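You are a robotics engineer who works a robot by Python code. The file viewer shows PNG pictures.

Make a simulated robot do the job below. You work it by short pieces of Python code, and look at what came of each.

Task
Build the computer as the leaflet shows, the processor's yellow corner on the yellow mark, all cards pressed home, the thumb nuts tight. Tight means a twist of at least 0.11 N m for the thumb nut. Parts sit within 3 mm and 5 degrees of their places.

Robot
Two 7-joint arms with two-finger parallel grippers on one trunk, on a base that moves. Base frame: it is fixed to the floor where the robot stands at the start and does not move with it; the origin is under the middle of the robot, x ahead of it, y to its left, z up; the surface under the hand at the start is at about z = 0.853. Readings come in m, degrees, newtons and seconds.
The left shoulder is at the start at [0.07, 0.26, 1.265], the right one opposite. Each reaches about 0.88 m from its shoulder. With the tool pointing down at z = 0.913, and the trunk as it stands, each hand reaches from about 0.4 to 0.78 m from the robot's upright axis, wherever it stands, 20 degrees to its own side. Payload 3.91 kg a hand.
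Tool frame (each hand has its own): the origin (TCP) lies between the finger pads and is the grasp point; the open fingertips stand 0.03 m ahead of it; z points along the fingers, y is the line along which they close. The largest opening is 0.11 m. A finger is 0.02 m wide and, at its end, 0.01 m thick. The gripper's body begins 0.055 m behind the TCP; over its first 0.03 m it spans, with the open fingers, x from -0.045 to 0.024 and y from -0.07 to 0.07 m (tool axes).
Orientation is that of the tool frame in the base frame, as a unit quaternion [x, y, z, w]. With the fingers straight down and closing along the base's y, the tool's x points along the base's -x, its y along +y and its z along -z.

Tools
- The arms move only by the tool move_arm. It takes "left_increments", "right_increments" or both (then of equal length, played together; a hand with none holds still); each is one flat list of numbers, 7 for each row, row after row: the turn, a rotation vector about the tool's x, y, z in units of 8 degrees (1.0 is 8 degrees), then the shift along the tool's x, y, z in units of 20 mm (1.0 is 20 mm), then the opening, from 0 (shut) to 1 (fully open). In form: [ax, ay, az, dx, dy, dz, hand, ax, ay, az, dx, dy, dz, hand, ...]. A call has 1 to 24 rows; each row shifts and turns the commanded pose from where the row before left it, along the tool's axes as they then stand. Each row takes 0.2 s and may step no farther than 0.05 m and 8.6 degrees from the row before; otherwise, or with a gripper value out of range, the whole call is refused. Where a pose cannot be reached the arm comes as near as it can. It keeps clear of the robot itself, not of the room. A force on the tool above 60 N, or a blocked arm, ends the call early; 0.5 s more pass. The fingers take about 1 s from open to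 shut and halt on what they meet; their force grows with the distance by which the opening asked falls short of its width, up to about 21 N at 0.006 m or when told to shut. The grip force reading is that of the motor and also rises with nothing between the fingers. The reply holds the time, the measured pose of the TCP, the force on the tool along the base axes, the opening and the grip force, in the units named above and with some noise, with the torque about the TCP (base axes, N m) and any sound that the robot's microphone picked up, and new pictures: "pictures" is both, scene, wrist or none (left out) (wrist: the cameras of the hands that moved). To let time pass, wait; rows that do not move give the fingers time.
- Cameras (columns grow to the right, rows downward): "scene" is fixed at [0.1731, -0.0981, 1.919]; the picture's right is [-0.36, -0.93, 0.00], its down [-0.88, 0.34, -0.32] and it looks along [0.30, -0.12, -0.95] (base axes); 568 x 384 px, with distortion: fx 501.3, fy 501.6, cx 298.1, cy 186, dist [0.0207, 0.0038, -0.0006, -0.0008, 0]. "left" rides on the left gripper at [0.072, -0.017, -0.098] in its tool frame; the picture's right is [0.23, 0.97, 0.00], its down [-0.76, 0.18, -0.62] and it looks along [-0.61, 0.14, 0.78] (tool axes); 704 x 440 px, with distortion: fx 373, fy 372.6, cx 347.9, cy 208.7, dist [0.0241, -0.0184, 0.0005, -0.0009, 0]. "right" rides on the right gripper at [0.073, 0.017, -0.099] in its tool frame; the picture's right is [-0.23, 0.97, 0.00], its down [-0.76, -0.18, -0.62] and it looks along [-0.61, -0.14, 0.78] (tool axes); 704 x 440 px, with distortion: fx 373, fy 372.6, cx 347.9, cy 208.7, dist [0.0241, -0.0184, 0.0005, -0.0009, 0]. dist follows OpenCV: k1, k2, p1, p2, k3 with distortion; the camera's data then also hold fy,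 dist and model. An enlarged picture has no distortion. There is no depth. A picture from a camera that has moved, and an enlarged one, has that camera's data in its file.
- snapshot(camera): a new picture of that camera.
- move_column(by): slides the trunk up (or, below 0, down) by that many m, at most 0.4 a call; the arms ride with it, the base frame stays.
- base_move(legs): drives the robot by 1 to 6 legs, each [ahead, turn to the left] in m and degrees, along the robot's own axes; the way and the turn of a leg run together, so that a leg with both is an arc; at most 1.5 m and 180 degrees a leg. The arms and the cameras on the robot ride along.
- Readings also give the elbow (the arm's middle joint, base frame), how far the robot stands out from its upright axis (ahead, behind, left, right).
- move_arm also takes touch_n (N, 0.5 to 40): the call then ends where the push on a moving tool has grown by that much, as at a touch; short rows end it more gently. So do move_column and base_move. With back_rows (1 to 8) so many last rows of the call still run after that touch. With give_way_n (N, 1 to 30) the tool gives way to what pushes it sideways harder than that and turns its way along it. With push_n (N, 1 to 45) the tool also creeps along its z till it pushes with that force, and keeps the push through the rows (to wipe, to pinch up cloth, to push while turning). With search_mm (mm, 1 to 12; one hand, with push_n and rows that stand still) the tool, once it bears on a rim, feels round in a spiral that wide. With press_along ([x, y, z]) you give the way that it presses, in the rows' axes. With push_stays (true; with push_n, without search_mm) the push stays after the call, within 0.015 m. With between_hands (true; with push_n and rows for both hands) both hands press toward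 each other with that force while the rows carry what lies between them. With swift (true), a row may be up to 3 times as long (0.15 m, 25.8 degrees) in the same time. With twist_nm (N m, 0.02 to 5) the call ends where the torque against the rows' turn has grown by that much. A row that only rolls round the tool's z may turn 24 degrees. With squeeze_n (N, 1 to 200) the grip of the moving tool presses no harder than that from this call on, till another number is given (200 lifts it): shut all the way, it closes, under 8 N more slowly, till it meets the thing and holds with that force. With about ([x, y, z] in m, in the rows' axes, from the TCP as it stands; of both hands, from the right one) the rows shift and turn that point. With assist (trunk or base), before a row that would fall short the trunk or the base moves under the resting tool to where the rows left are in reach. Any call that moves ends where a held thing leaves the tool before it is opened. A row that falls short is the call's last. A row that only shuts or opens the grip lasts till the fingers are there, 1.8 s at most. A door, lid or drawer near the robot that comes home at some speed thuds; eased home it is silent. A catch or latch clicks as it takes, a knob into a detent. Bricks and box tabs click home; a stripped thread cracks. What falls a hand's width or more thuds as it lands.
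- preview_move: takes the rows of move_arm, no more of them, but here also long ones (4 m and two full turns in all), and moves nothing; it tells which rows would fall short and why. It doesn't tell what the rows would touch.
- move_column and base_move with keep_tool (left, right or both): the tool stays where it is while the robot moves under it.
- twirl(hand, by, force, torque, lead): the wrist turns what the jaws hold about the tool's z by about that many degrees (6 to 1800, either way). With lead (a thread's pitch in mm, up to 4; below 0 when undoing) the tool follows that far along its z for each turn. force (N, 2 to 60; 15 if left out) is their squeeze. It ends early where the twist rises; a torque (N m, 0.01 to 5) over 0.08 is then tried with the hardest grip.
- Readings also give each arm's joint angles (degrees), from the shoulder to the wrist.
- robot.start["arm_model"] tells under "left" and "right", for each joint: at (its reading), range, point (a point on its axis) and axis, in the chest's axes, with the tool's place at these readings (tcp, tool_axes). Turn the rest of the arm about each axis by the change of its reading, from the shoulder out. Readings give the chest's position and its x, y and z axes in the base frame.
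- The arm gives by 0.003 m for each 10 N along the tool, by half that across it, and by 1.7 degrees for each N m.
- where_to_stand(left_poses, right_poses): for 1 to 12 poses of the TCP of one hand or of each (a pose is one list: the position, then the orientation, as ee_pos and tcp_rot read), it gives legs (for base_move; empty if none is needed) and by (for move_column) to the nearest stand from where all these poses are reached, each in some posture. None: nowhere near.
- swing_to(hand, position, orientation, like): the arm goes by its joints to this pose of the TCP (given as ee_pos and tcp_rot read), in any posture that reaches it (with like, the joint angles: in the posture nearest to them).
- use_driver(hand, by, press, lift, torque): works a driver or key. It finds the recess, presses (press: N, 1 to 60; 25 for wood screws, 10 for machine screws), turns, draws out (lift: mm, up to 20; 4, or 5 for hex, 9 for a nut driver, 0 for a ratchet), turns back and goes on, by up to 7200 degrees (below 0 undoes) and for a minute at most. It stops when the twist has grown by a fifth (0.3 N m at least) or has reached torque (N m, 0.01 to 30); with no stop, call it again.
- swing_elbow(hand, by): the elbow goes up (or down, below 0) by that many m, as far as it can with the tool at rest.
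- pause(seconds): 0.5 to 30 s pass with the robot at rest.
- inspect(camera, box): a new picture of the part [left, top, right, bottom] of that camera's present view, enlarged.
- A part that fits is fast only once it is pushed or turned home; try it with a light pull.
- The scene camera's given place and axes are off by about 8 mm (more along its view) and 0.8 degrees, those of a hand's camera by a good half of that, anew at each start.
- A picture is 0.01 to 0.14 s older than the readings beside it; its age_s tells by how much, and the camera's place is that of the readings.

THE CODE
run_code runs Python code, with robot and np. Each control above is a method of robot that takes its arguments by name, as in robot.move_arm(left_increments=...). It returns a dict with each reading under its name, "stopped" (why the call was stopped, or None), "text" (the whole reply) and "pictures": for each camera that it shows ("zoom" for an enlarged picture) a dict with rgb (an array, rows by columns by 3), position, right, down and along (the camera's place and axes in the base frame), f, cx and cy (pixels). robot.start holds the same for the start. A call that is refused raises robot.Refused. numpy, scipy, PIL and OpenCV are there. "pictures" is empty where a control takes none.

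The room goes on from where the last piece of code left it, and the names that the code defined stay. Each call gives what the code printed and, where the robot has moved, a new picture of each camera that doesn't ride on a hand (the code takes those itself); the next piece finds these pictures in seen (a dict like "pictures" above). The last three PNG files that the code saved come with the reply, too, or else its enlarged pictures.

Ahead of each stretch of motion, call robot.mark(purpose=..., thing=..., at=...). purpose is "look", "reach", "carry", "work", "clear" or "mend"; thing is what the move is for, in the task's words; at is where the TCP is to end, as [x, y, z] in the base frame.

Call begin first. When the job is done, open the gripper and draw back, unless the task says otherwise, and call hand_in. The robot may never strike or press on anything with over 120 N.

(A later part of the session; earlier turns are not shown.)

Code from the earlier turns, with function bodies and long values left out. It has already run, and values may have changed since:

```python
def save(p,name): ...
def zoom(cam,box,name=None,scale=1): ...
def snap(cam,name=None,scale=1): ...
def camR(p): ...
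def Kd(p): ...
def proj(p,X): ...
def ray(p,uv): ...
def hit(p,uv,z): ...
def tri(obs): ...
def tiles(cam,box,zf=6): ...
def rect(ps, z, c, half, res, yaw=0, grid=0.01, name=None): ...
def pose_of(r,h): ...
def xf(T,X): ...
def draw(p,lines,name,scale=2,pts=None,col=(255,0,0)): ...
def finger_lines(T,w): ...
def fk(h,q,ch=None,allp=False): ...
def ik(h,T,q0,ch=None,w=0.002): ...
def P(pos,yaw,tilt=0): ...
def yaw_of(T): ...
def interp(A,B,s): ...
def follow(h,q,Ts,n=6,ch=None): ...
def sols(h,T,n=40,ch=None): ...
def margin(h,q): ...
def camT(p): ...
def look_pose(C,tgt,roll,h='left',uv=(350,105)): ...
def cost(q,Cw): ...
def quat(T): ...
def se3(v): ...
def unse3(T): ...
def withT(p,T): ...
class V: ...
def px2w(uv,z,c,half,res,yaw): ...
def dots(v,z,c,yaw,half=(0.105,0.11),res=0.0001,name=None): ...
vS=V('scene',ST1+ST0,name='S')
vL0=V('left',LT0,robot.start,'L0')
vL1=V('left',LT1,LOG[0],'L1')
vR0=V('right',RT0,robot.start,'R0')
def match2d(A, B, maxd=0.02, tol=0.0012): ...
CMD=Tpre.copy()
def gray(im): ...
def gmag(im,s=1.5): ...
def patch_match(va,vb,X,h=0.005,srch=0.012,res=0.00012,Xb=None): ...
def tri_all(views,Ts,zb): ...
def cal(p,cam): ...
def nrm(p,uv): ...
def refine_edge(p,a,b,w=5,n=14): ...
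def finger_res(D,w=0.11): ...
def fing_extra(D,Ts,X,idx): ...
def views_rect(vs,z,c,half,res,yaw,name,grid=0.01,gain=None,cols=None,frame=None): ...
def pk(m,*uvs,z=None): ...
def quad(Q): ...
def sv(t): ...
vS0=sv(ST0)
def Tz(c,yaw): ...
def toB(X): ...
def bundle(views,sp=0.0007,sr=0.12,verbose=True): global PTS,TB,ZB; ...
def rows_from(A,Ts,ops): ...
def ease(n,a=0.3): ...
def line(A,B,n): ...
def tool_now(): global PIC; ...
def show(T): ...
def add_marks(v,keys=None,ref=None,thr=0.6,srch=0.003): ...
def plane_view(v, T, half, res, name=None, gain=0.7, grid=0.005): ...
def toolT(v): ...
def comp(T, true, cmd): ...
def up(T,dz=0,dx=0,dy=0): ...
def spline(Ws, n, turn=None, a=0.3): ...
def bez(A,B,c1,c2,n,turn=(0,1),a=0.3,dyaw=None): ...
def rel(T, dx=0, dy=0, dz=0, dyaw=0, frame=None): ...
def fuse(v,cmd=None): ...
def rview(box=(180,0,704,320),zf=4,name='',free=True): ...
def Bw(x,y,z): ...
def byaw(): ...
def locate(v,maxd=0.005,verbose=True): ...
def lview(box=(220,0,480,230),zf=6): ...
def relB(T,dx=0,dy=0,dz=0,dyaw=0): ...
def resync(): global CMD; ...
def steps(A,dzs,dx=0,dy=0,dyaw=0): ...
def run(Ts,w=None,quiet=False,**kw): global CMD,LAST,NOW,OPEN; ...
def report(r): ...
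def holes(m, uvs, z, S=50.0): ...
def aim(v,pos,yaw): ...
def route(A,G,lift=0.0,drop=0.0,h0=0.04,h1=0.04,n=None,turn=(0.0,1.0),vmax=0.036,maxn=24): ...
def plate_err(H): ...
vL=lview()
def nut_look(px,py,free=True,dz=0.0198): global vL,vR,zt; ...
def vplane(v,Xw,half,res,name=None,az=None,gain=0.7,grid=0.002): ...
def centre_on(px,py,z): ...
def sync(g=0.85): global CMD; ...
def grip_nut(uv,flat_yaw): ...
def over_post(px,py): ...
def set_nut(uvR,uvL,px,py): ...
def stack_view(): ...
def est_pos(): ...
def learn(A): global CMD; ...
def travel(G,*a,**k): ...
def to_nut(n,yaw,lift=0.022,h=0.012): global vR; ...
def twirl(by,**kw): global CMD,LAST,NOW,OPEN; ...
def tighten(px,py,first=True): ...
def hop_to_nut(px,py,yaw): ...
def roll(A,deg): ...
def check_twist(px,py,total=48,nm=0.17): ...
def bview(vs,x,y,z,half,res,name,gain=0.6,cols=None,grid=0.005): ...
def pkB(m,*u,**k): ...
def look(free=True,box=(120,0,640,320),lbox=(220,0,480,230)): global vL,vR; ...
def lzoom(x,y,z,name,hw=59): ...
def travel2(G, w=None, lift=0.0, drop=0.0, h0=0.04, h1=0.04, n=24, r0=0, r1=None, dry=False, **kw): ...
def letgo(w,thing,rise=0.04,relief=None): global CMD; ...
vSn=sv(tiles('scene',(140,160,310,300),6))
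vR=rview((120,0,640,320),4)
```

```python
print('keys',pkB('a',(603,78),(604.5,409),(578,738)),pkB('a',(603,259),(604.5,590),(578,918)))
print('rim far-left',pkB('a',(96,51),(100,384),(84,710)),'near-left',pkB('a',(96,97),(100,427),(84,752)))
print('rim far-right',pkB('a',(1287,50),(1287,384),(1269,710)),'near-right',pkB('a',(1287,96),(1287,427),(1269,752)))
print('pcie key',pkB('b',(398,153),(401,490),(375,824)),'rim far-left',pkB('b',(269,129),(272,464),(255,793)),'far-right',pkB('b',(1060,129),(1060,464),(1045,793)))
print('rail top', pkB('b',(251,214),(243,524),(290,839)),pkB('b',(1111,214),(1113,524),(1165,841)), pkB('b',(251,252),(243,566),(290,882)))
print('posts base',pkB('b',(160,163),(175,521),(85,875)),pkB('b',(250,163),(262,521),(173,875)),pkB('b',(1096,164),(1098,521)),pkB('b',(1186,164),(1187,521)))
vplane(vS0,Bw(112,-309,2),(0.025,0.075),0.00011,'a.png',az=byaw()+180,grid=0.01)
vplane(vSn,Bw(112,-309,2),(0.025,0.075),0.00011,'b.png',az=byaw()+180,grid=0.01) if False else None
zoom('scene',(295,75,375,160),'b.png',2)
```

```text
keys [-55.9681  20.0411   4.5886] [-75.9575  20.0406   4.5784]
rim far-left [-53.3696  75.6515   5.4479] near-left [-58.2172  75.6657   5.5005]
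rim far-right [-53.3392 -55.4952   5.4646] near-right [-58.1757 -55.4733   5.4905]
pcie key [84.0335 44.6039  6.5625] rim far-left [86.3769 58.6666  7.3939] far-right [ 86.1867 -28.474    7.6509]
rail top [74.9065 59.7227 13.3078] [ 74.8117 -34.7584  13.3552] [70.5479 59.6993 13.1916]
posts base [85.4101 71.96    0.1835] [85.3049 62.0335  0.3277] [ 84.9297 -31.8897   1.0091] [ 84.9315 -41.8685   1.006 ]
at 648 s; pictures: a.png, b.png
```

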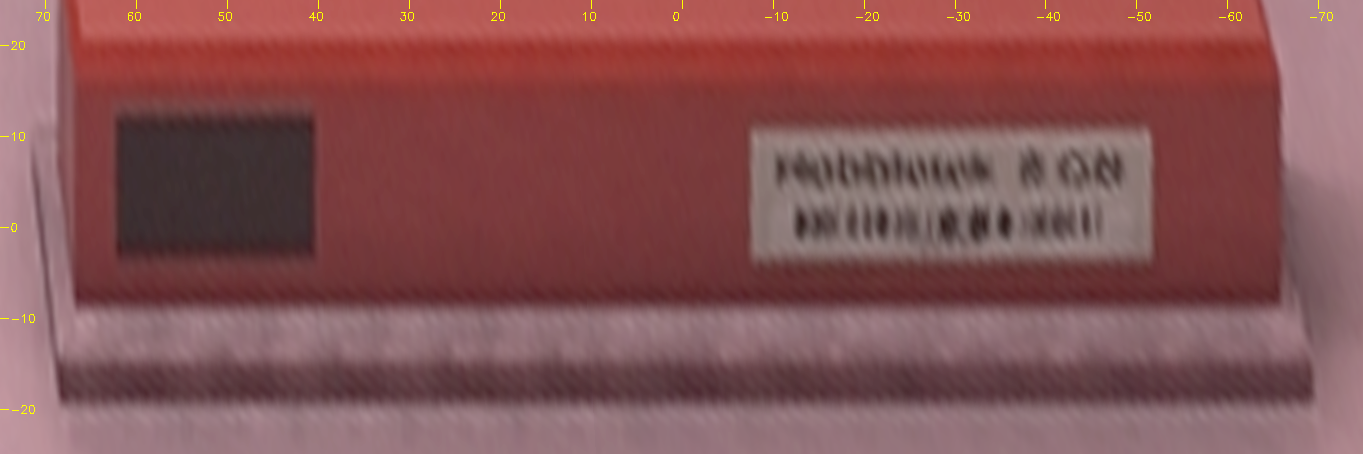

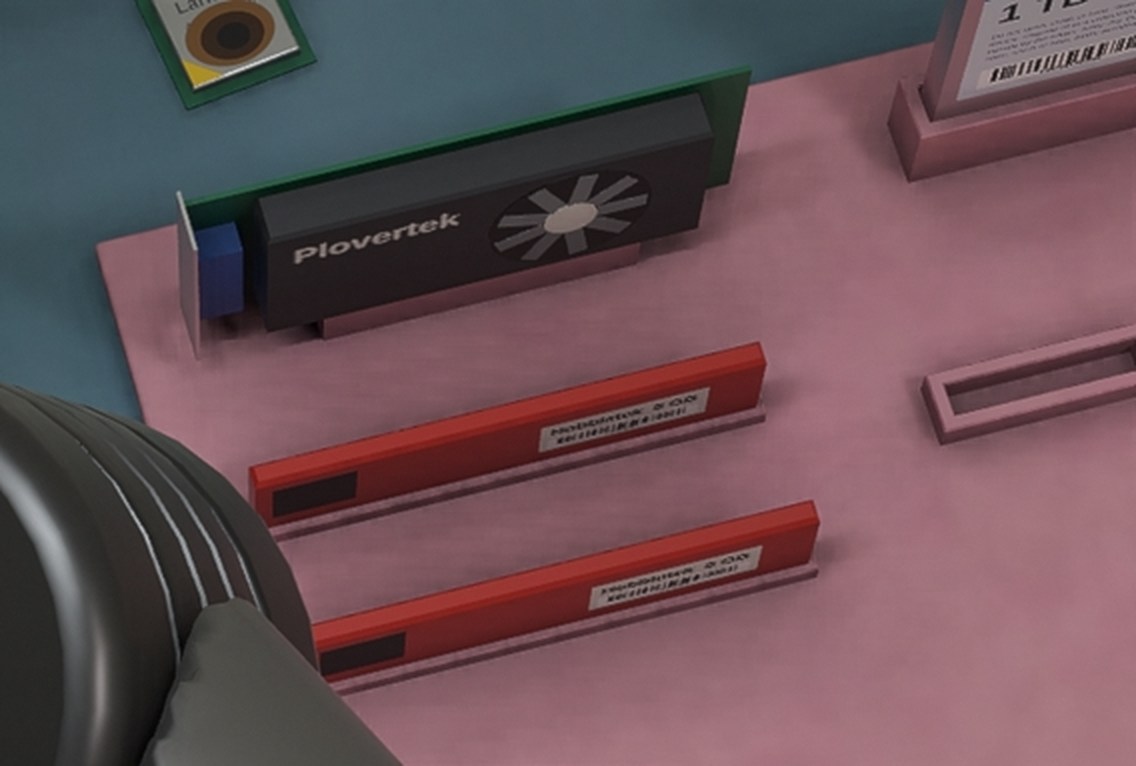

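```python
r=letgo(0.012,'WLAN card')
G=P(Bw(115.2,-308.8,62),byaw()+90)
robot.mark(purpose='reach',thing='memory stick',at=[float(x) for x in G[:3,3]])
r=travel(G,w=0.024,lift=0.036,drop=0.015,h0=0.03,h1=0.04)
if r:
    vR=rview((120,0,640,320),4); tb=toB(toolT(vR)[:3,3])*1000; print(tb, yaw_of(toolT(vR))-byaw())
    bview([vR,vS0,vR0],115.2,-308.8,18,(14,75),0.11,'a.png',cols=1)
    snap('right','b.png',1.5)
```

```text
t 648.7 | 
  cmd [544.73  44.72 924.99] yaw 83.39 lean [-0.    0.02]
  now [545.39  46.42 926.66] yaw 83.17 lean [-0.04 -0.02] read [0.5457, 0.0451, 0.9263]
  F [0.1, 0.8, 2.4] M [0.0, -0.01, -0.02] w 0.0117 grip 0.0 q [  94.  -13. -117.   64.  -66.   15.   86.] chest z 1.2635
t 652.3 | 
  cmd [ 562.08 -336.36  930.95] yaw 83.23 lean [ 0. -0.]
  now [ 562.93 -336.02  928.92] yaw 83.29 lean [0.07 0.15] read [0.5612, -0.336, 0.9293]
  F [-0.8, 0.7, -0.2] M [-0.03, -0.01, 0.01] w 0.0237 grip 0.1 q [  99.   36. -124.   88.  -62.    8.   58.] chest z 1.2669
[ 114.6583 -308.5248   60.3727] 90.05495550618537
at 652 s; pictures: scene, a.png, b.png
```

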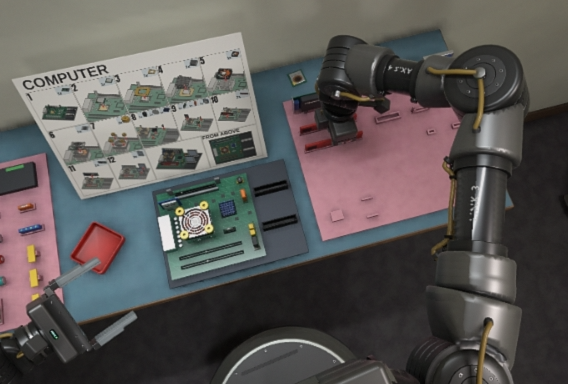

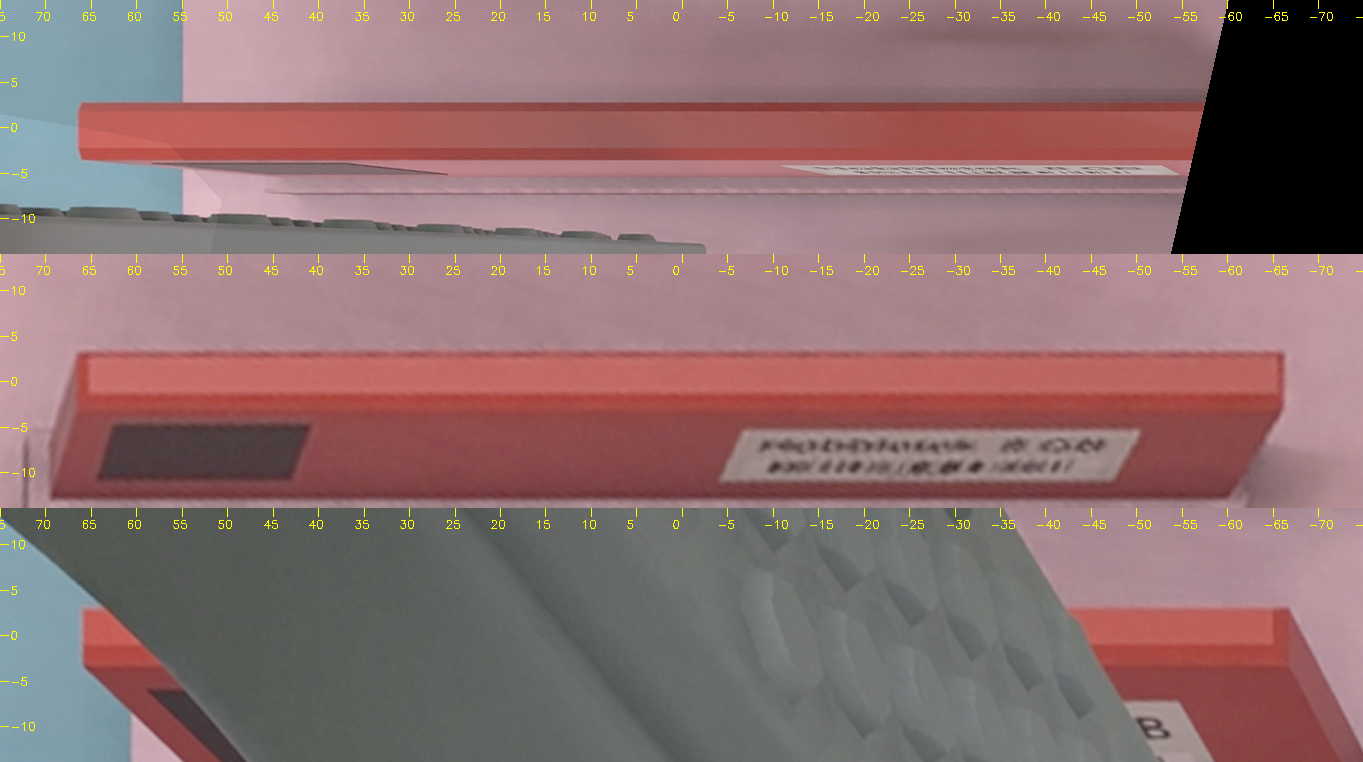

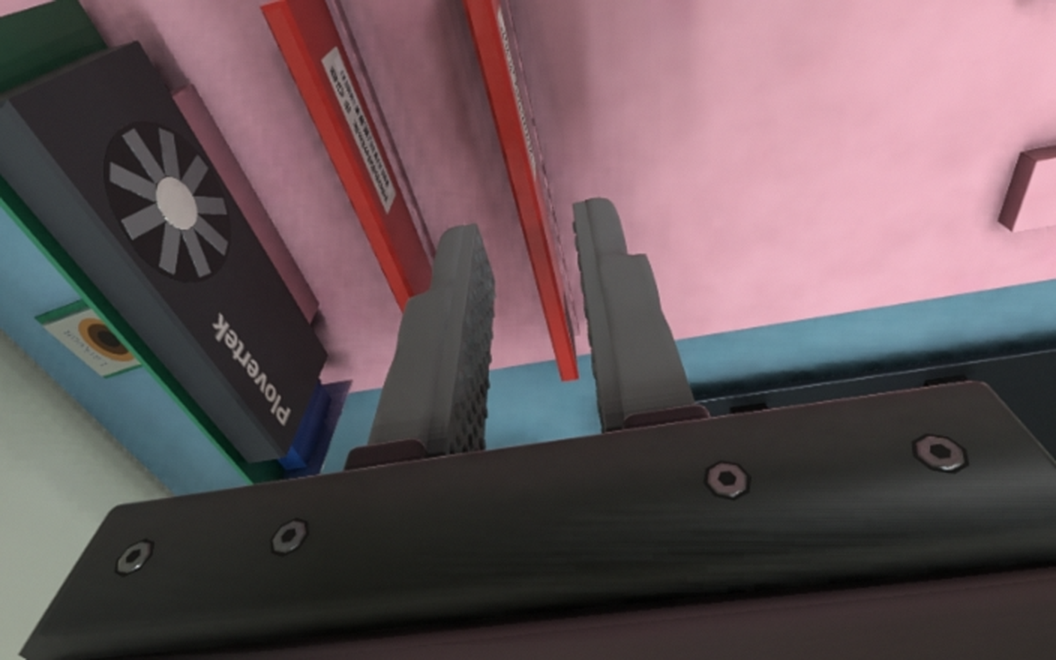

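```python
G=aim(vR,Bw(114.85,-308.7,29),byaw()+90)
M=G.copy(); M[2,3]=CMD[2,3]-0.010
r=run([interp(CMD,M,0.55),M,interp(M,G,0.45),interp(M,G,0.8),G],w=[0.022,0.02,0.018,0.016,0.014])
vR=rview((120,0,640,320),4); tb=toB(toolT(vR)[:3,3])*1000; print(tb, yaw_of(toolT(vR))-byaw())
bview([vR],tb[0],tb[1],18,(14,75),0.11,'a.png',cols=1)
```

```text
t 653.5 | 
  cmd [ 561.8  -336.25  898.11] yaw 83.12 lean [-0.05  0.05]
  now [ 564.5  -336.93  898.19] yaw 83.26 lean [0.09 0.04] read [0.5647, -0.3368, 0.8992]
  F [1.0, 0.6, -0.3] M [-0.01, -0.01, 0.0] w 0.0139 grip 0.1 q [  95.   35. -124.   85.  -60.    7.   57.] chest z 1.2668
[ 116.7231 -308.8715   29.7163] 90.02870651932605
at 654 s; pictures: scene, a.png
```

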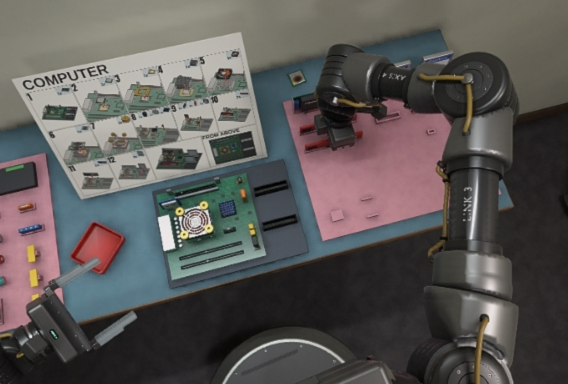

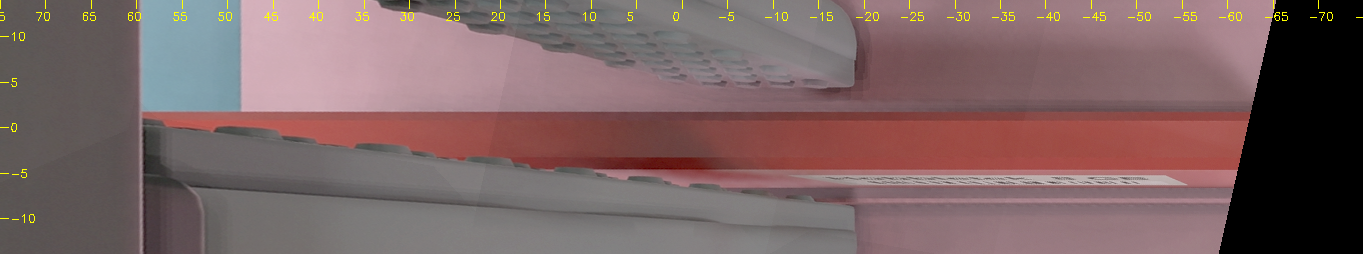

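```python
r=run([relB(CMD,-1.3,0,0)],w=0.011,quiet=True); r=run([CMD.copy()],w=0.0)
ok=0.004<r['right_gripper_width']<0.0075
if ok:
    G=P(Bw(-56.2,10,66),byaw()+90)
    robot.mark(purpose='carry',thing='memory stick',at=[float(x) for x in G[:3,3]])
    r=run(steps(CMD,[-2,-4,-7]),touch_n=12)
    if not r['stopped']:
        r=travel(G,lift=0.055,drop=0.045,h0=0.04,h1=0.03)
        if r:
            print(look(lbox=(220,0,560,260))); bview([vR,vL],-56,10,22,(14,80),0.12,'a.png',cols=1); vplane(vL,Bw(-56.7,10,22),(0.03,0.08),0.00012,'b.png',az=byaw()+180,grid=0.005); snap('right','c.png',1.5)
```

```text
t 654.9 | 
  cmd [ 560.5  -336.1   898.11] yaw 83.12 lean [-0.05  0.05]
  now [ 563.21 -336.65  898.64] yaw 83.38 lean [0.06 0.17] read [0.5632, -0.338, 0.8984]
  F [-0.4, -0.1, -0.8] M [-0.01, 0.03, -0.03] w 0.0053 grip 20.9 q [  95.   35. -124.   85.  -60.    6.   57.] chest z 1.2668
t 655.9 | 
  cmd [ 560.5  -336.1   911.11] yaw 83.12 lean [-0.05  0.05]
  now [ 560.56 -336.47  911.29] yaw 83.29 lean [0.09 0.12] read [0.562, -0.3378, 0.9119]
  F [-0.3, 0.2, 0.5] M [-0.03, -0.01, -0.01] w 0.0053 grip 21.3 q [  96.   36. -123.   86.  -61.    7.   58.] chest z 1.2668
t 659.9 | 
  cmd [429.43   0.41 934.95] yaw 83.23 lean [ 0. -0.]
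  now [432.62   0.11 935.64] yaw 83.27 lean [0.05 0.18] read [0.431, 0.0, 0.9355]
  F [-0.7, -0.3, -0.5] M [-0.02, 0.03, 0.02] w 0.0053 grip 20.9 q [  95.   -2. -111.  102.  -68.    1.  110.] chest z 1.2665
R118 dots 70 of 77 rms 0.036 shift [ 0.64  0.31 -0.64] rot [-0.076  0.064  0.088]
L118 dots 115 of 126 rms 0.059 shift [ 0.06  0.03 -0.22] rot [ 0.037  0.026 -0.058]
tool in board [-54.    10.11  65.79] yaw to board 90.12 lean [-0.03  0.1 ]
[-53.9997  10.1117  65.7854]
at 660 s; pictures: scene, a.png, b.png, c.png
```

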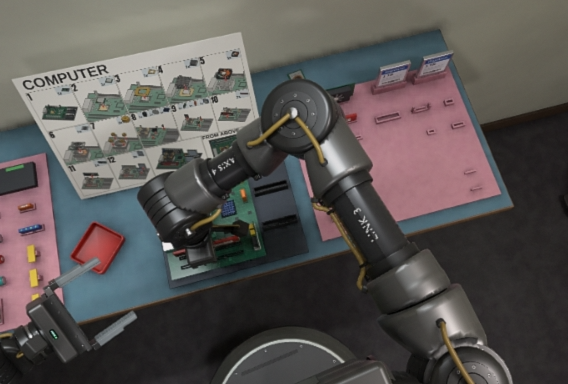

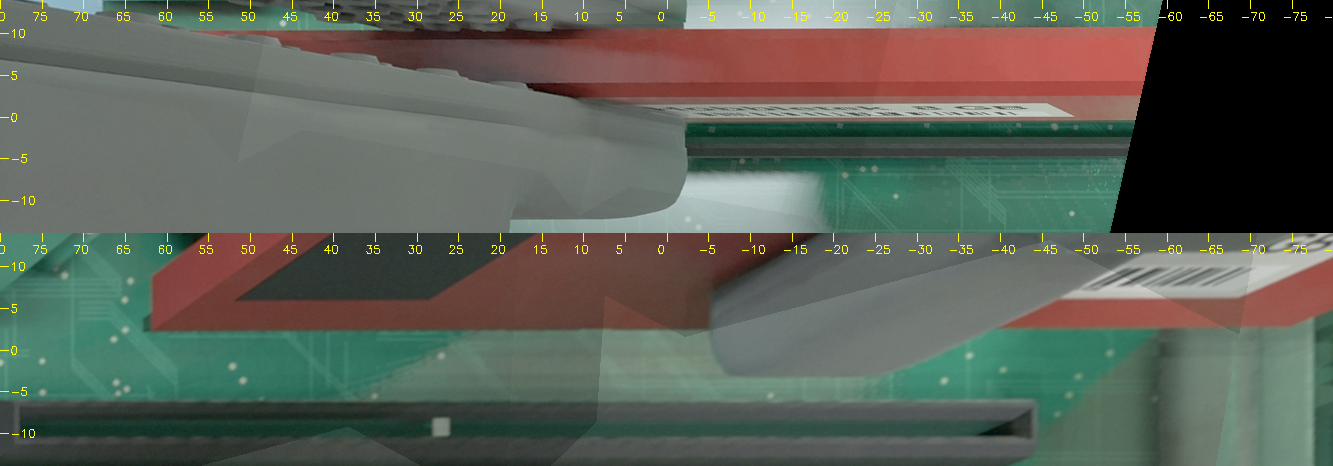

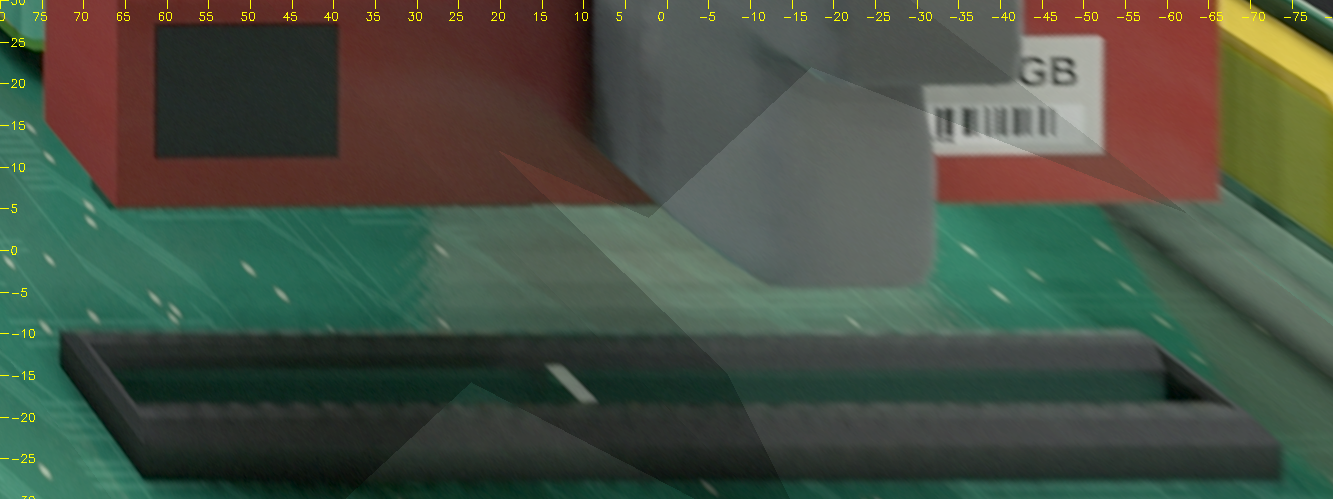

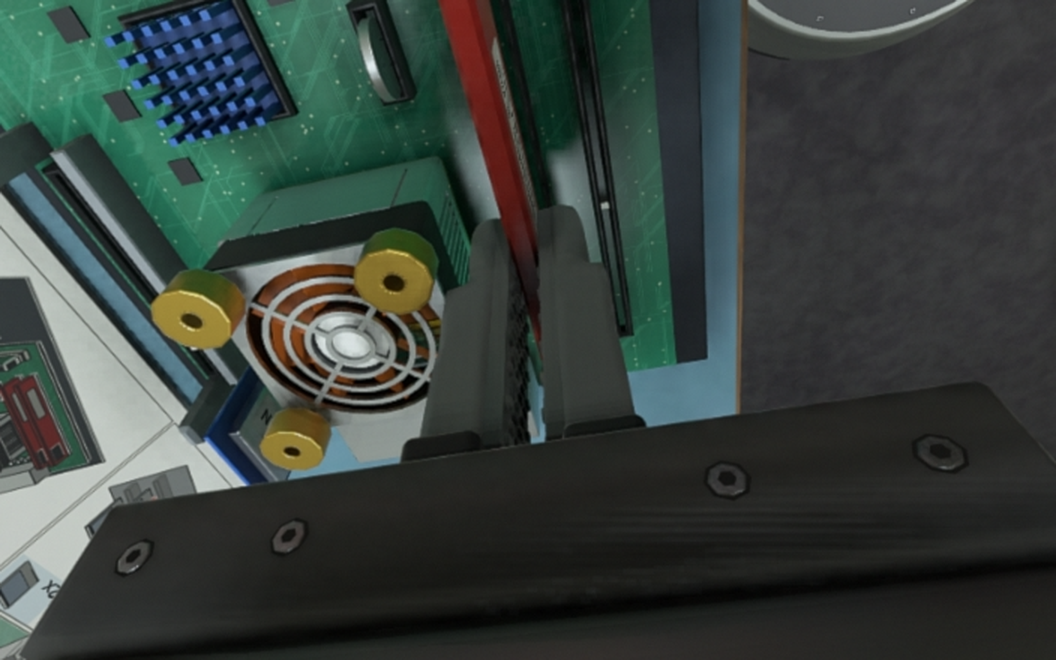

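```python
r=run([relB(CMD,-1.2,-0.2,-4,-0.06),relB(CMD,-1.9,-0.4,-9,-0.12),relB(CMD,-1.9,-0.4,-13,-0.12),relB(CMD,-1.9,-0.4,-14.5,-0.12)])
tb=look(lbox=(220,0,560,260)); bview([vR,vL],-56,10,tb[2]-37.5,(12,80),0.12,'a.png',cols=1); vplane(vL,Bw(tb[0]-3.15,10,14),(0.025,0.08),0.00012,'b.png',az=byaw()+180,grid=0.005)
```

```text
t 661.0 | 
  cmd [429.11  -0.09 920.94] yaw 82.91 lean [-0.01  0.08]
  now [428.93   0.01 919.85] yaw 83.34 lean [-0.01  0.04] read [0.4297, 0.0019, 0.92]
  F [-0.1, 0.3, -0.3] M [-0.01, 0.0, -0.02] w 0.0053 grip 21.4 q [  94.   -2. -112.  101.  -67.   -1.  109.] chest z 1.2665
R119 dots 78 of 84 rms 0.051 shift [ 0.03 -0.87 -0.49] rot [0.019 0.012 0.01 ]
L119 dots 100 of 111 rms 0.063 shift [ 0.03 -0.08 -0.15] rot [ 0.047  0.026 -0.055]
tool in board [-56.21   9.67  50.91] yaw to board 90.12 lean [-0.03  0.06]
at 661 s; pictures: scene, a.png, b.png
```

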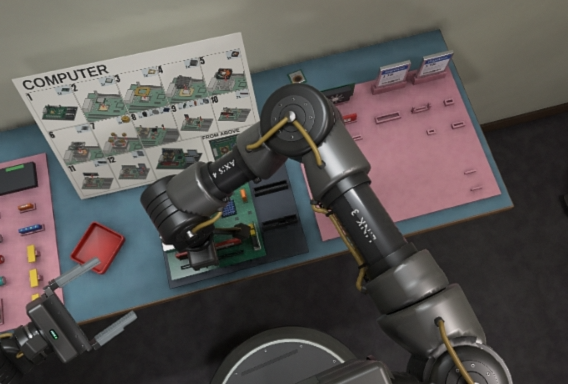

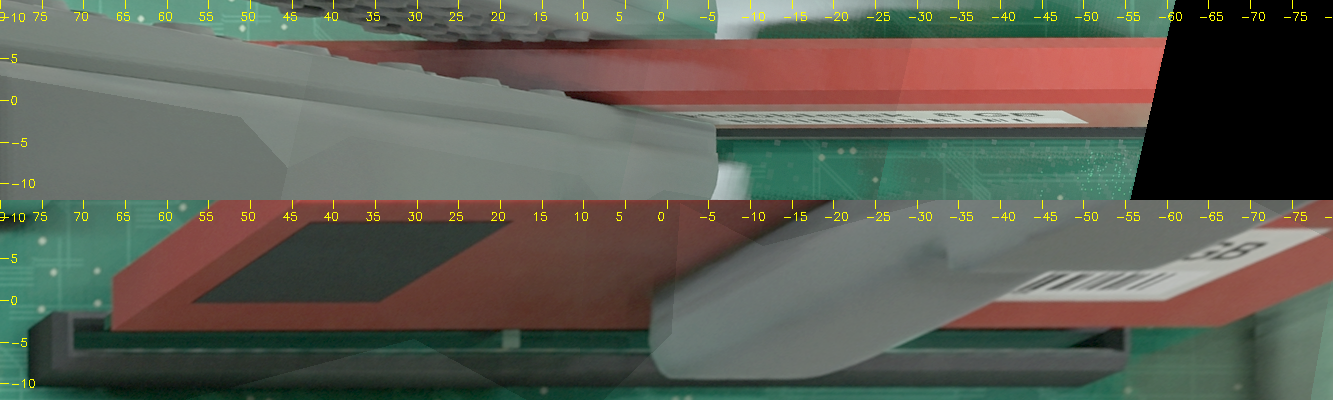

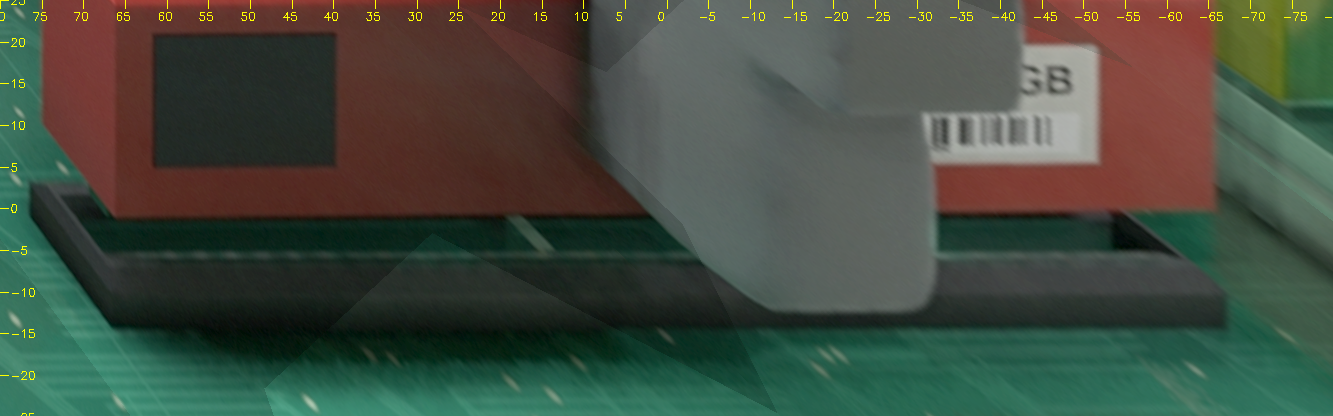

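```python
robot.mark(purpose='work',thing='memory stick',at=[float(x) for x in relB(CMD,0.3,0,-7.5)[:3,3]])
r=run(steps(CMD,[1.2,1.5,1.5,1.5,1.5,1.5,1.5,1.5,1.5,1.2,1,1,1],dx=0.3,dy=0,dyaw=-0.1),touch_n=32)
tb=look(free=False,lbox=(220,0,560,260)); vplane(vL,Bw(-59.05,10,14),(0.025,0.08),0.00012,'b.png',az=byaw()+180,grid=0.005)
```

```text
t 663.9 | heard: snap
  cmd [429.4   -0.13 903.54] yaw 82.81 lean [-0.01  0.08]
  now [430.13  -0.42 911.06] yaw 82.80 lean [0.24 0.28] read [0.43, 0.0002, 0.9116]
  F [-0.4, -0.1, 19.3] M [-0.01, 0.05, 0.02] w 0.0057 grip 21.2 q [  92.   -2. -113.  100.  -67.   -2.  109.] chest z 1.2664
R120 dots 75 of 81 rms 0.042 shift [-0.43  0.07 -0.75] rot [-0.094  0.032  0.036]
L120 dots 97 of 108 rms 0.062 shift [-1.25  0.26  0.  ] rot [ 0.094 -0.112  0.012]
tool in board [-56.09   9.59  41.65] yaw to board 89.60 lean [0.19 0.21]
at 664 s; pictures: scene, b.png
```

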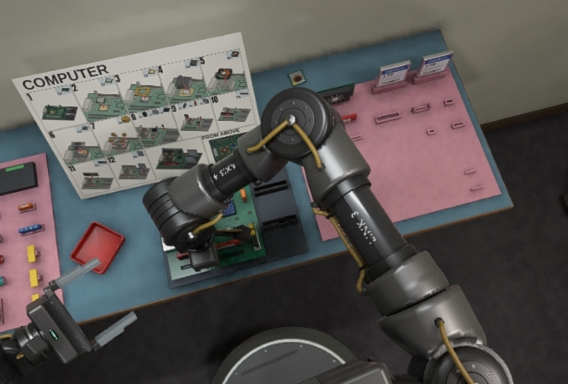

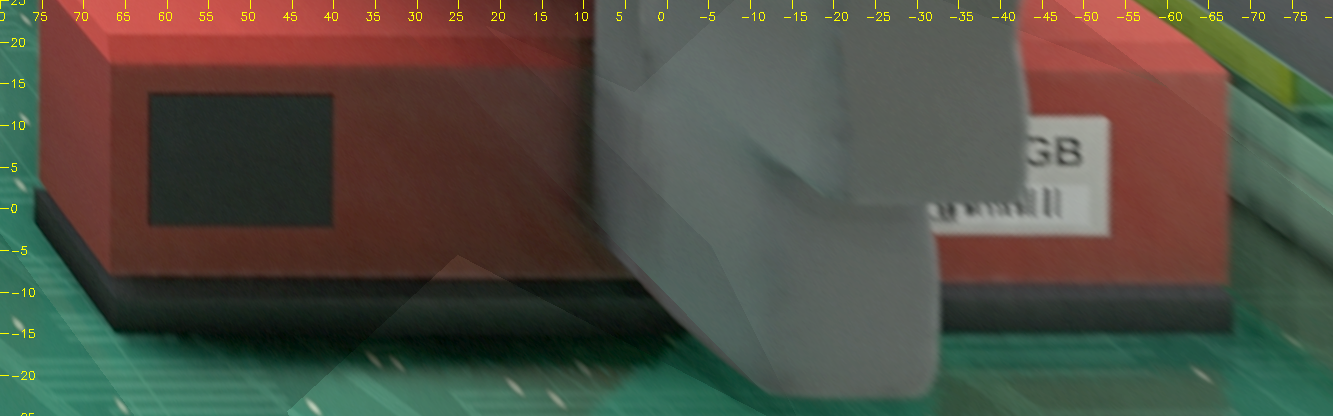

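```python
r=letgo(0.0105,'memory stick')
G=P(Bw(160.2,-308.8,62),byaw()+90)
robot.mark(purpose='reach',thing='memory stick',at=[float(x) for x in G[:3,3]])
r=travel(G,w=0.024,lift=0.055,drop=0.02,h0=0.03,h1=0.04)
if r:
    vR=rview((120,0,640,320),4); tb=toB(toolT(vR)[:3,3])*1000; print(tb, yaw_of(toolT(vR))-byaw())
    bview([vR,vS0],160.2,-308.8,18,(14,75),0.11,'a.png',cols=1)
    vL=lview((220,0,560,260)); vSn=sv(tiles('scene',(140,160,310,300),6))
    bview([vSn,vL],-56,10,31,(12,76),0.11,'b.png',cols=1); vplane(vL,Bw(-59.05,10,14),(0.025,0.08),0.00012,'c.png',az=byaw()+180,grid=0.005)
```

```text
t 665.4 | 
  cmd [429.4   -0.13 910.87] yaw 82.81 lean [-0.01  0.08]
  now [429.72   0.22 910.89] yaw 82.76 lean [0.03 0.14] read [0.4289, 0.0003, 0.9095]
  F [-0.4, 0.6, 0.0] M [-0.02, -0.01, -0.01] w 0.0104 grip 0.1 q [  92.   -2. -113.  100.  -67.   -2.  109.] chest z 1.2662
t 669.2 | 
  cmd [ 606.77 -341.66  930.95] yaw 83.23 lean [ 0. -0.]
  now [ 607.98 -339.99  931.48] yaw 83.21 lean [ 0.16 -0.16] read [0.6077, -0.3417, 0.9303]
  F [-0.4, -0.2, -0.5] M [0.03, -0.01, 0.04] w 0.0237 grip 0.1 q [  98.   30. -126.   74.  -61.   15.   52.] chest z 1.2643
[ 160.9683 -308.4594   61.6653] 89.97994609486258
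L123 dots 127 of 143 rms 0.058 shift [-0.97  0.09  0.5 ] rot [ 0.103 -0.052 -0.006]
at 669 s; pictures: scene, a.png, b.png, c.png
```

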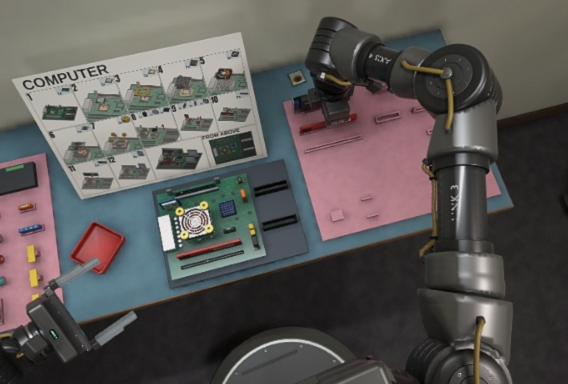

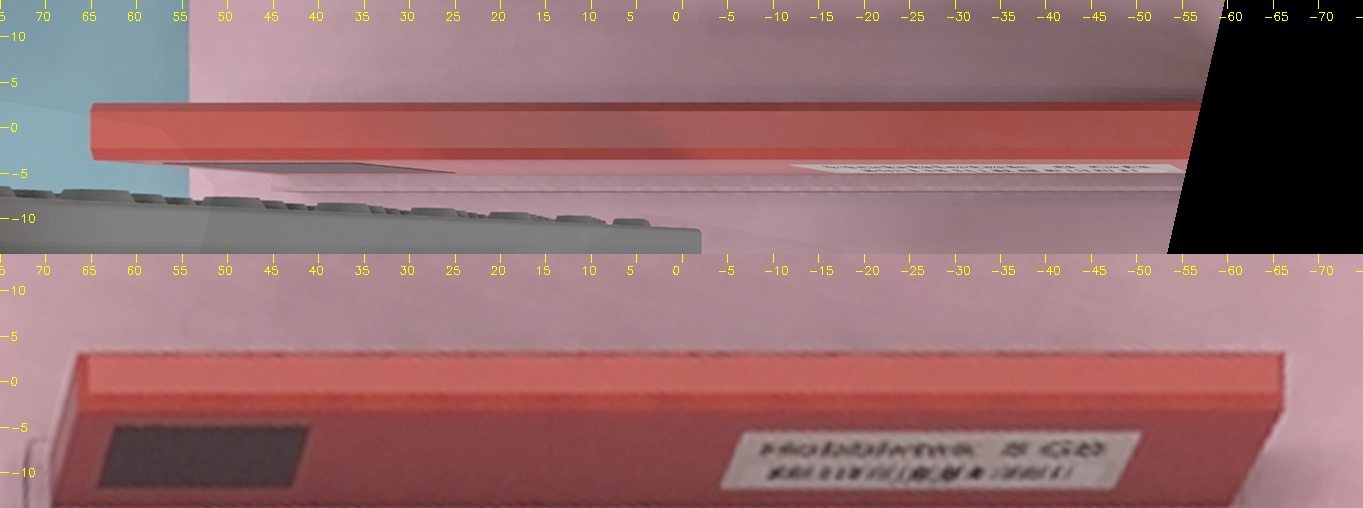

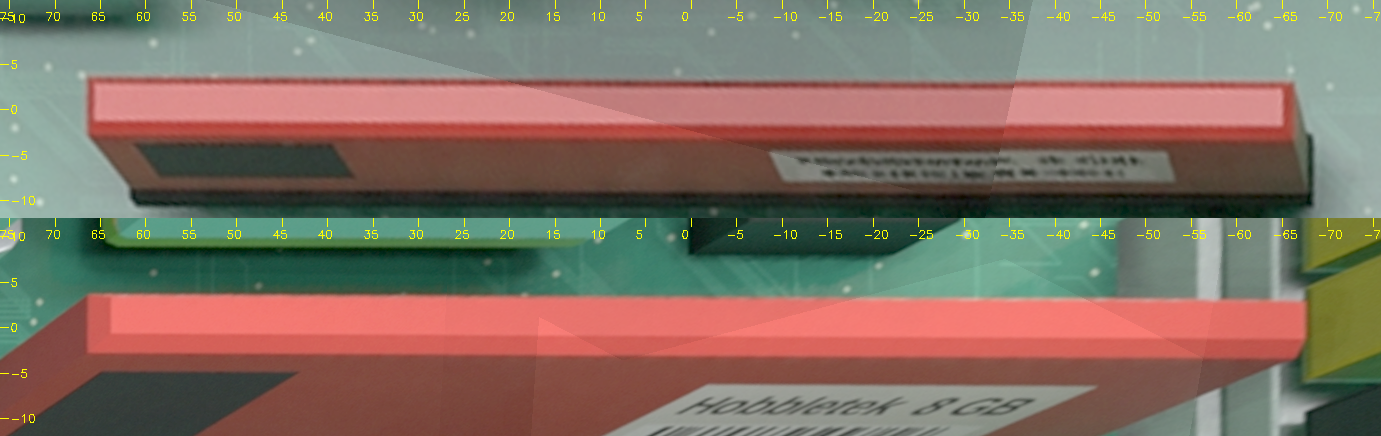

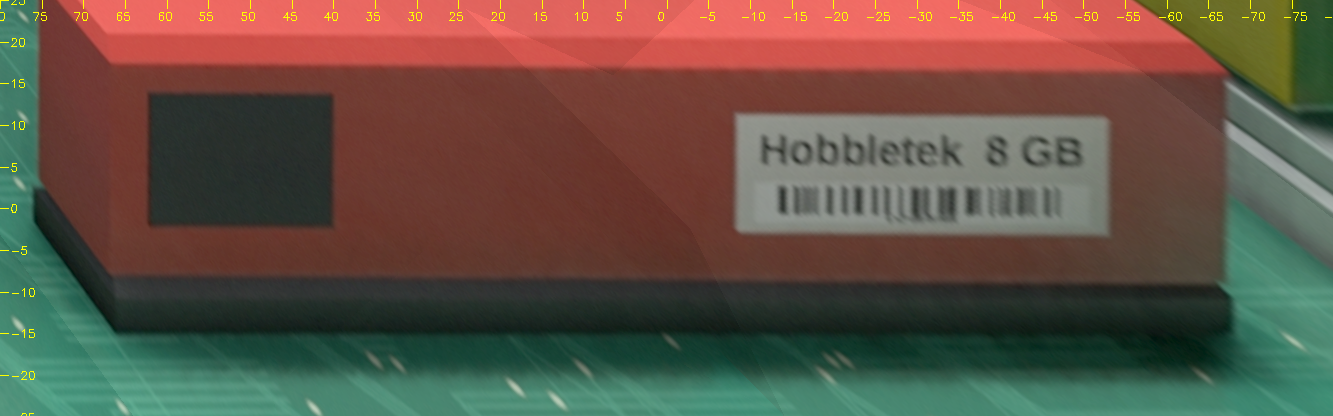

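```python
G=aim(vR,Bw(159.85,-309.0,29.5),byaw()+90)
M=G.copy(); M[2,3]=CMD[2,3]-0.010
r=run([interp(CMD,M,0.55),M,interp(M,G,0.45),interp(M,G,0.8),G],w=[0.022,0.02,0.018,0.016,0.014])
vR=rview((120,0,640,320),4); tb=toB(toolT(vR)[:3,3])*1000; print(tb, yaw_of(toolT(vR))-byaw())
bview([vR],tb[0],tb[1],18,(14,75),0.11,'a.png',cols=1)
```

```text
t 670.5 | 
  cmd [ 606.09 -341.92  898.58] yaw 83.30 lean [-0.15  0.18]
  now [ 606.26 -342.35  899.7 ] yaw 83.24 lean [ 0.05 -0.02] read [0.6064, -0.343, 0.9002]
  F [0.2, 0.3, 0.7] M [0.03, 0.01, 0.02] w 0.0135 grip 0.0 q [  95.   30. -126.   72.  -59.   14.   52.] chest z 1.2643
[ 159.8011 -309.7019   30.5803] 90.0028305583921
at 671 s; pictures: scene, a.png
```

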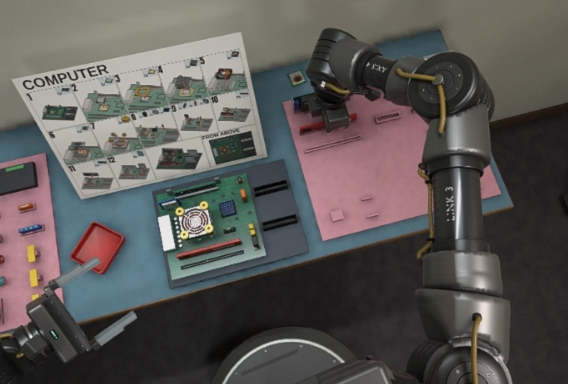

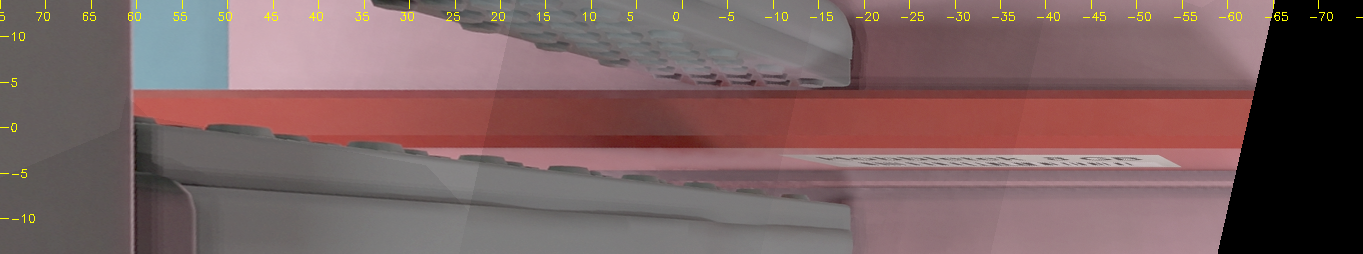

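```python
r=run([relB(CMD,0.8,0,0)],w=0.011,quiet=True); r=run([CMD.copy()],w=0.0)
ok=0.004<r['right_gripper_width']<0.0075
if ok:
    G=P(Bw(-77,9.6,67),byaw()+90)
    robot.mark(purpose='carry',thing='memory stick',at=[float(x) for x in G[:3,3]])
    r=run(steps(CMD,[-2,-4,-7]),touch_n=12)
    if not r['stopped']:
        r=travel(G,lift=0.055,drop=0.045,h0=0.04,h1=0.03)
        if r:
            tb=look(lbox=(220,0,560,260)); bview([vR,vL],-76,10,tb[2]-38,(12,80),0.12,'a.png',cols=1); vplane(vL,Bw(tb[0]-3.15,10,22),(0.03,0.08),0.00012,'b.png',az=byaw()+180,grid=0.005)
```

```text
t 671.9 | 
  cmd [ 606.88 -342.01  898.58] yaw 83.30 lean [-0.15  0.18]
  now [ 606.71 -341.71  899.36] yaw 83.23 lean [ 0.07 -0.06] read [0.6072, -0.3429, 0.8985]
  F [0.4, -0.4, 0.2] M [-0.03, -0.01, 0.01] w 0.0054 grip 21.5 q [  95.   30. -126.   72.  -59.   14.   51.] chest z 1.2643
t 673.0 | 
  cmd [ 606.88 -342.01  911.58] yaw 83.30 lean [-0.15  0.18]
  now [ 607.14 -341.79  912.96] yaw 83.27 lean [ 0.06 -0.06] read [0.6075, -0.3416, 0.9144]
  F [-0.1, -0.2, 0.5] M [0.0, -0.01, 0.02] w 0.0054 grip 20.5 q [  96.   30. -126.   73.  -60.   14.   52.] chest z 1.2643
t 677.0 | 
  cmd [408.73   2.46 935.95] yaw 83.23 lean [ 0. -0.]
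  now [409.2    4.64 934.67] yaw 83.35 lean [ 0.1  -0.06] read [0.4085, 0.0031, 0.9344]
  F [-0.7, -0.7, 0.6] M [-0.01, 0.0, 0.0] w 0.0054 grip 21.1 q [  97.   -4. -113.  106.  -66.    0.  115.] chest z 1.2645
R128 dots 56 of 62 rms 0.037 shift [ 0.25  0.54 -0.93] rot [-0.058  0.061 -0.05 ]
L128 dots 95 of 109 rms 0.06 shift [ 0.06  1.16 -0.18] rot [ 0.096 -0.045  0.002]
tool in board [-77.    10.79  64.76] yaw to board 90.07 lean [ 0.05 -0.11]
at 677 s; pictures: scene, a.png, b.png
```

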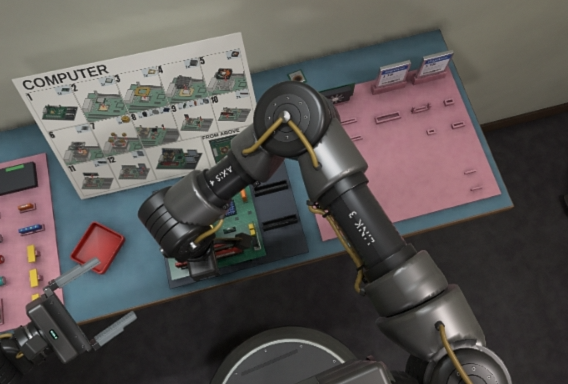

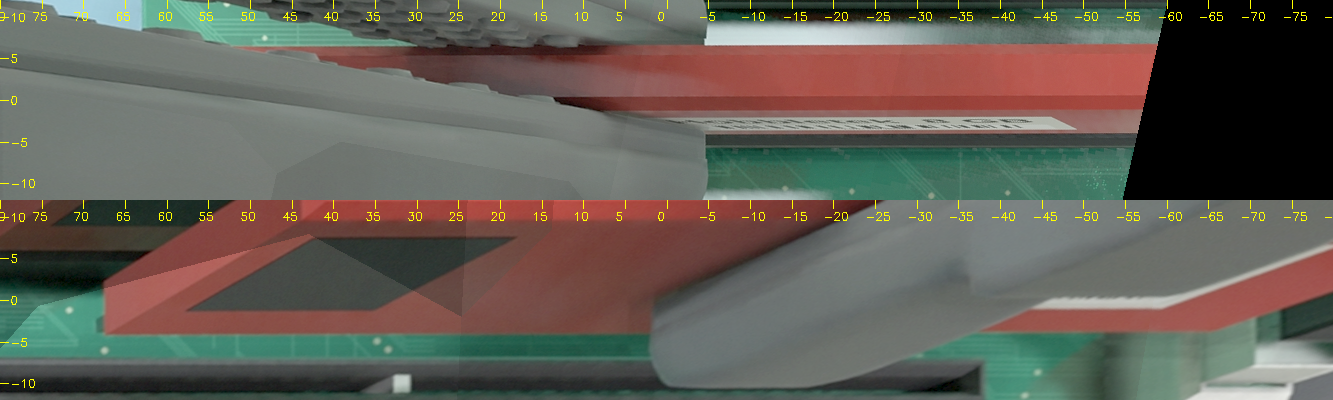

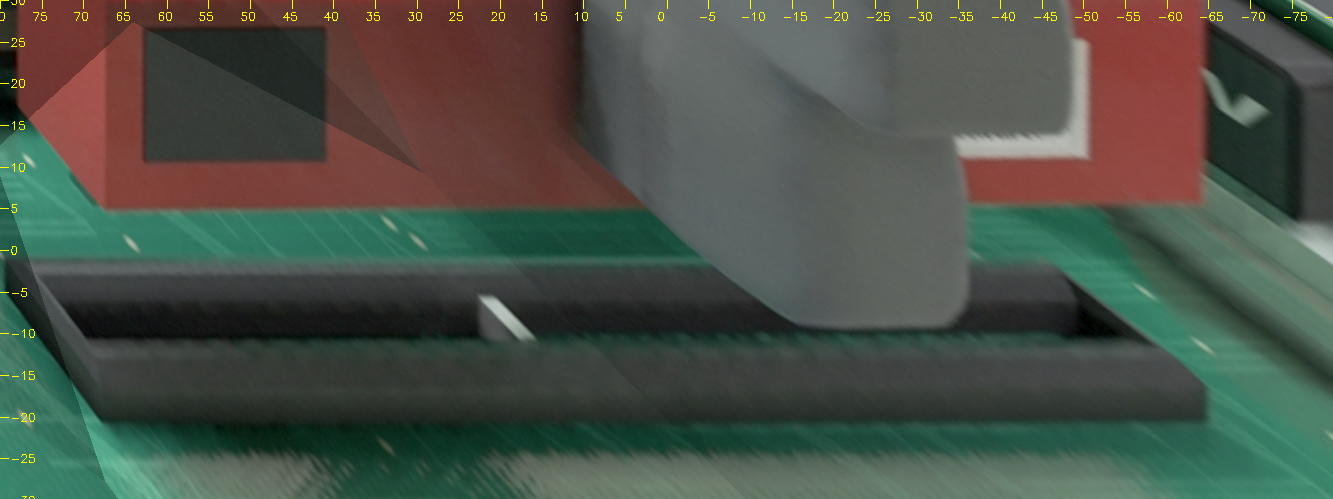

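```python
r=run([relB(CMD,0.6,-0.8,-4,-0.04),relB(CMD,1.1,-1.4,-9,-0.08),relB(CMD,1.1,-1.4,-12.5,-0.08),relB(CMD,1.1,-1.4,-13.7,-0.08)])
tb=look(lbox=(220,0,560,260)); bview([vR,vL],-76,10,tb[2]-37.7,(12,80),0.12,'a.png',cols=1); vplane(vL,Bw(tb[0]-3.15,10,14),(0.025,0.08),0.00012,'b.png',az=byaw()+180,grid=0.005)
```

```text
t 678.3 | 
  cmd [409.61   1.42 921.5 ] yaw 83.14 lean [ 0.04 -0.05]
  now [409.36   1.71 921.24] yaw 83.30 lean [ 0.03 -0.06] read [0.4098, 0.0011, 0.9212]
  F [0.5, 0.6, -0.5] M [-0.01, 0.02, -0.04] w 0.0054 grip 20.8 q [  95.   -4. -114.  105.  -65.   -1.  114.] chest z 1.2645
R129 dots 55 of 59 rms 0.04 shift [-0.26 -0.44 -0.43] rot [-0.038  0.    -0.037]
L129 dots 95 of 106 rms 0.074 shift [ 0.08  1.06 -0.13] rot [ 0.1   -0.039  0.004]
tool in board [-76.07   8.01  51.89] yaw to board 90.03 lean [ 0.04 -0.1 ]
at 678 s; pictures: scene, a.png, b.png
```

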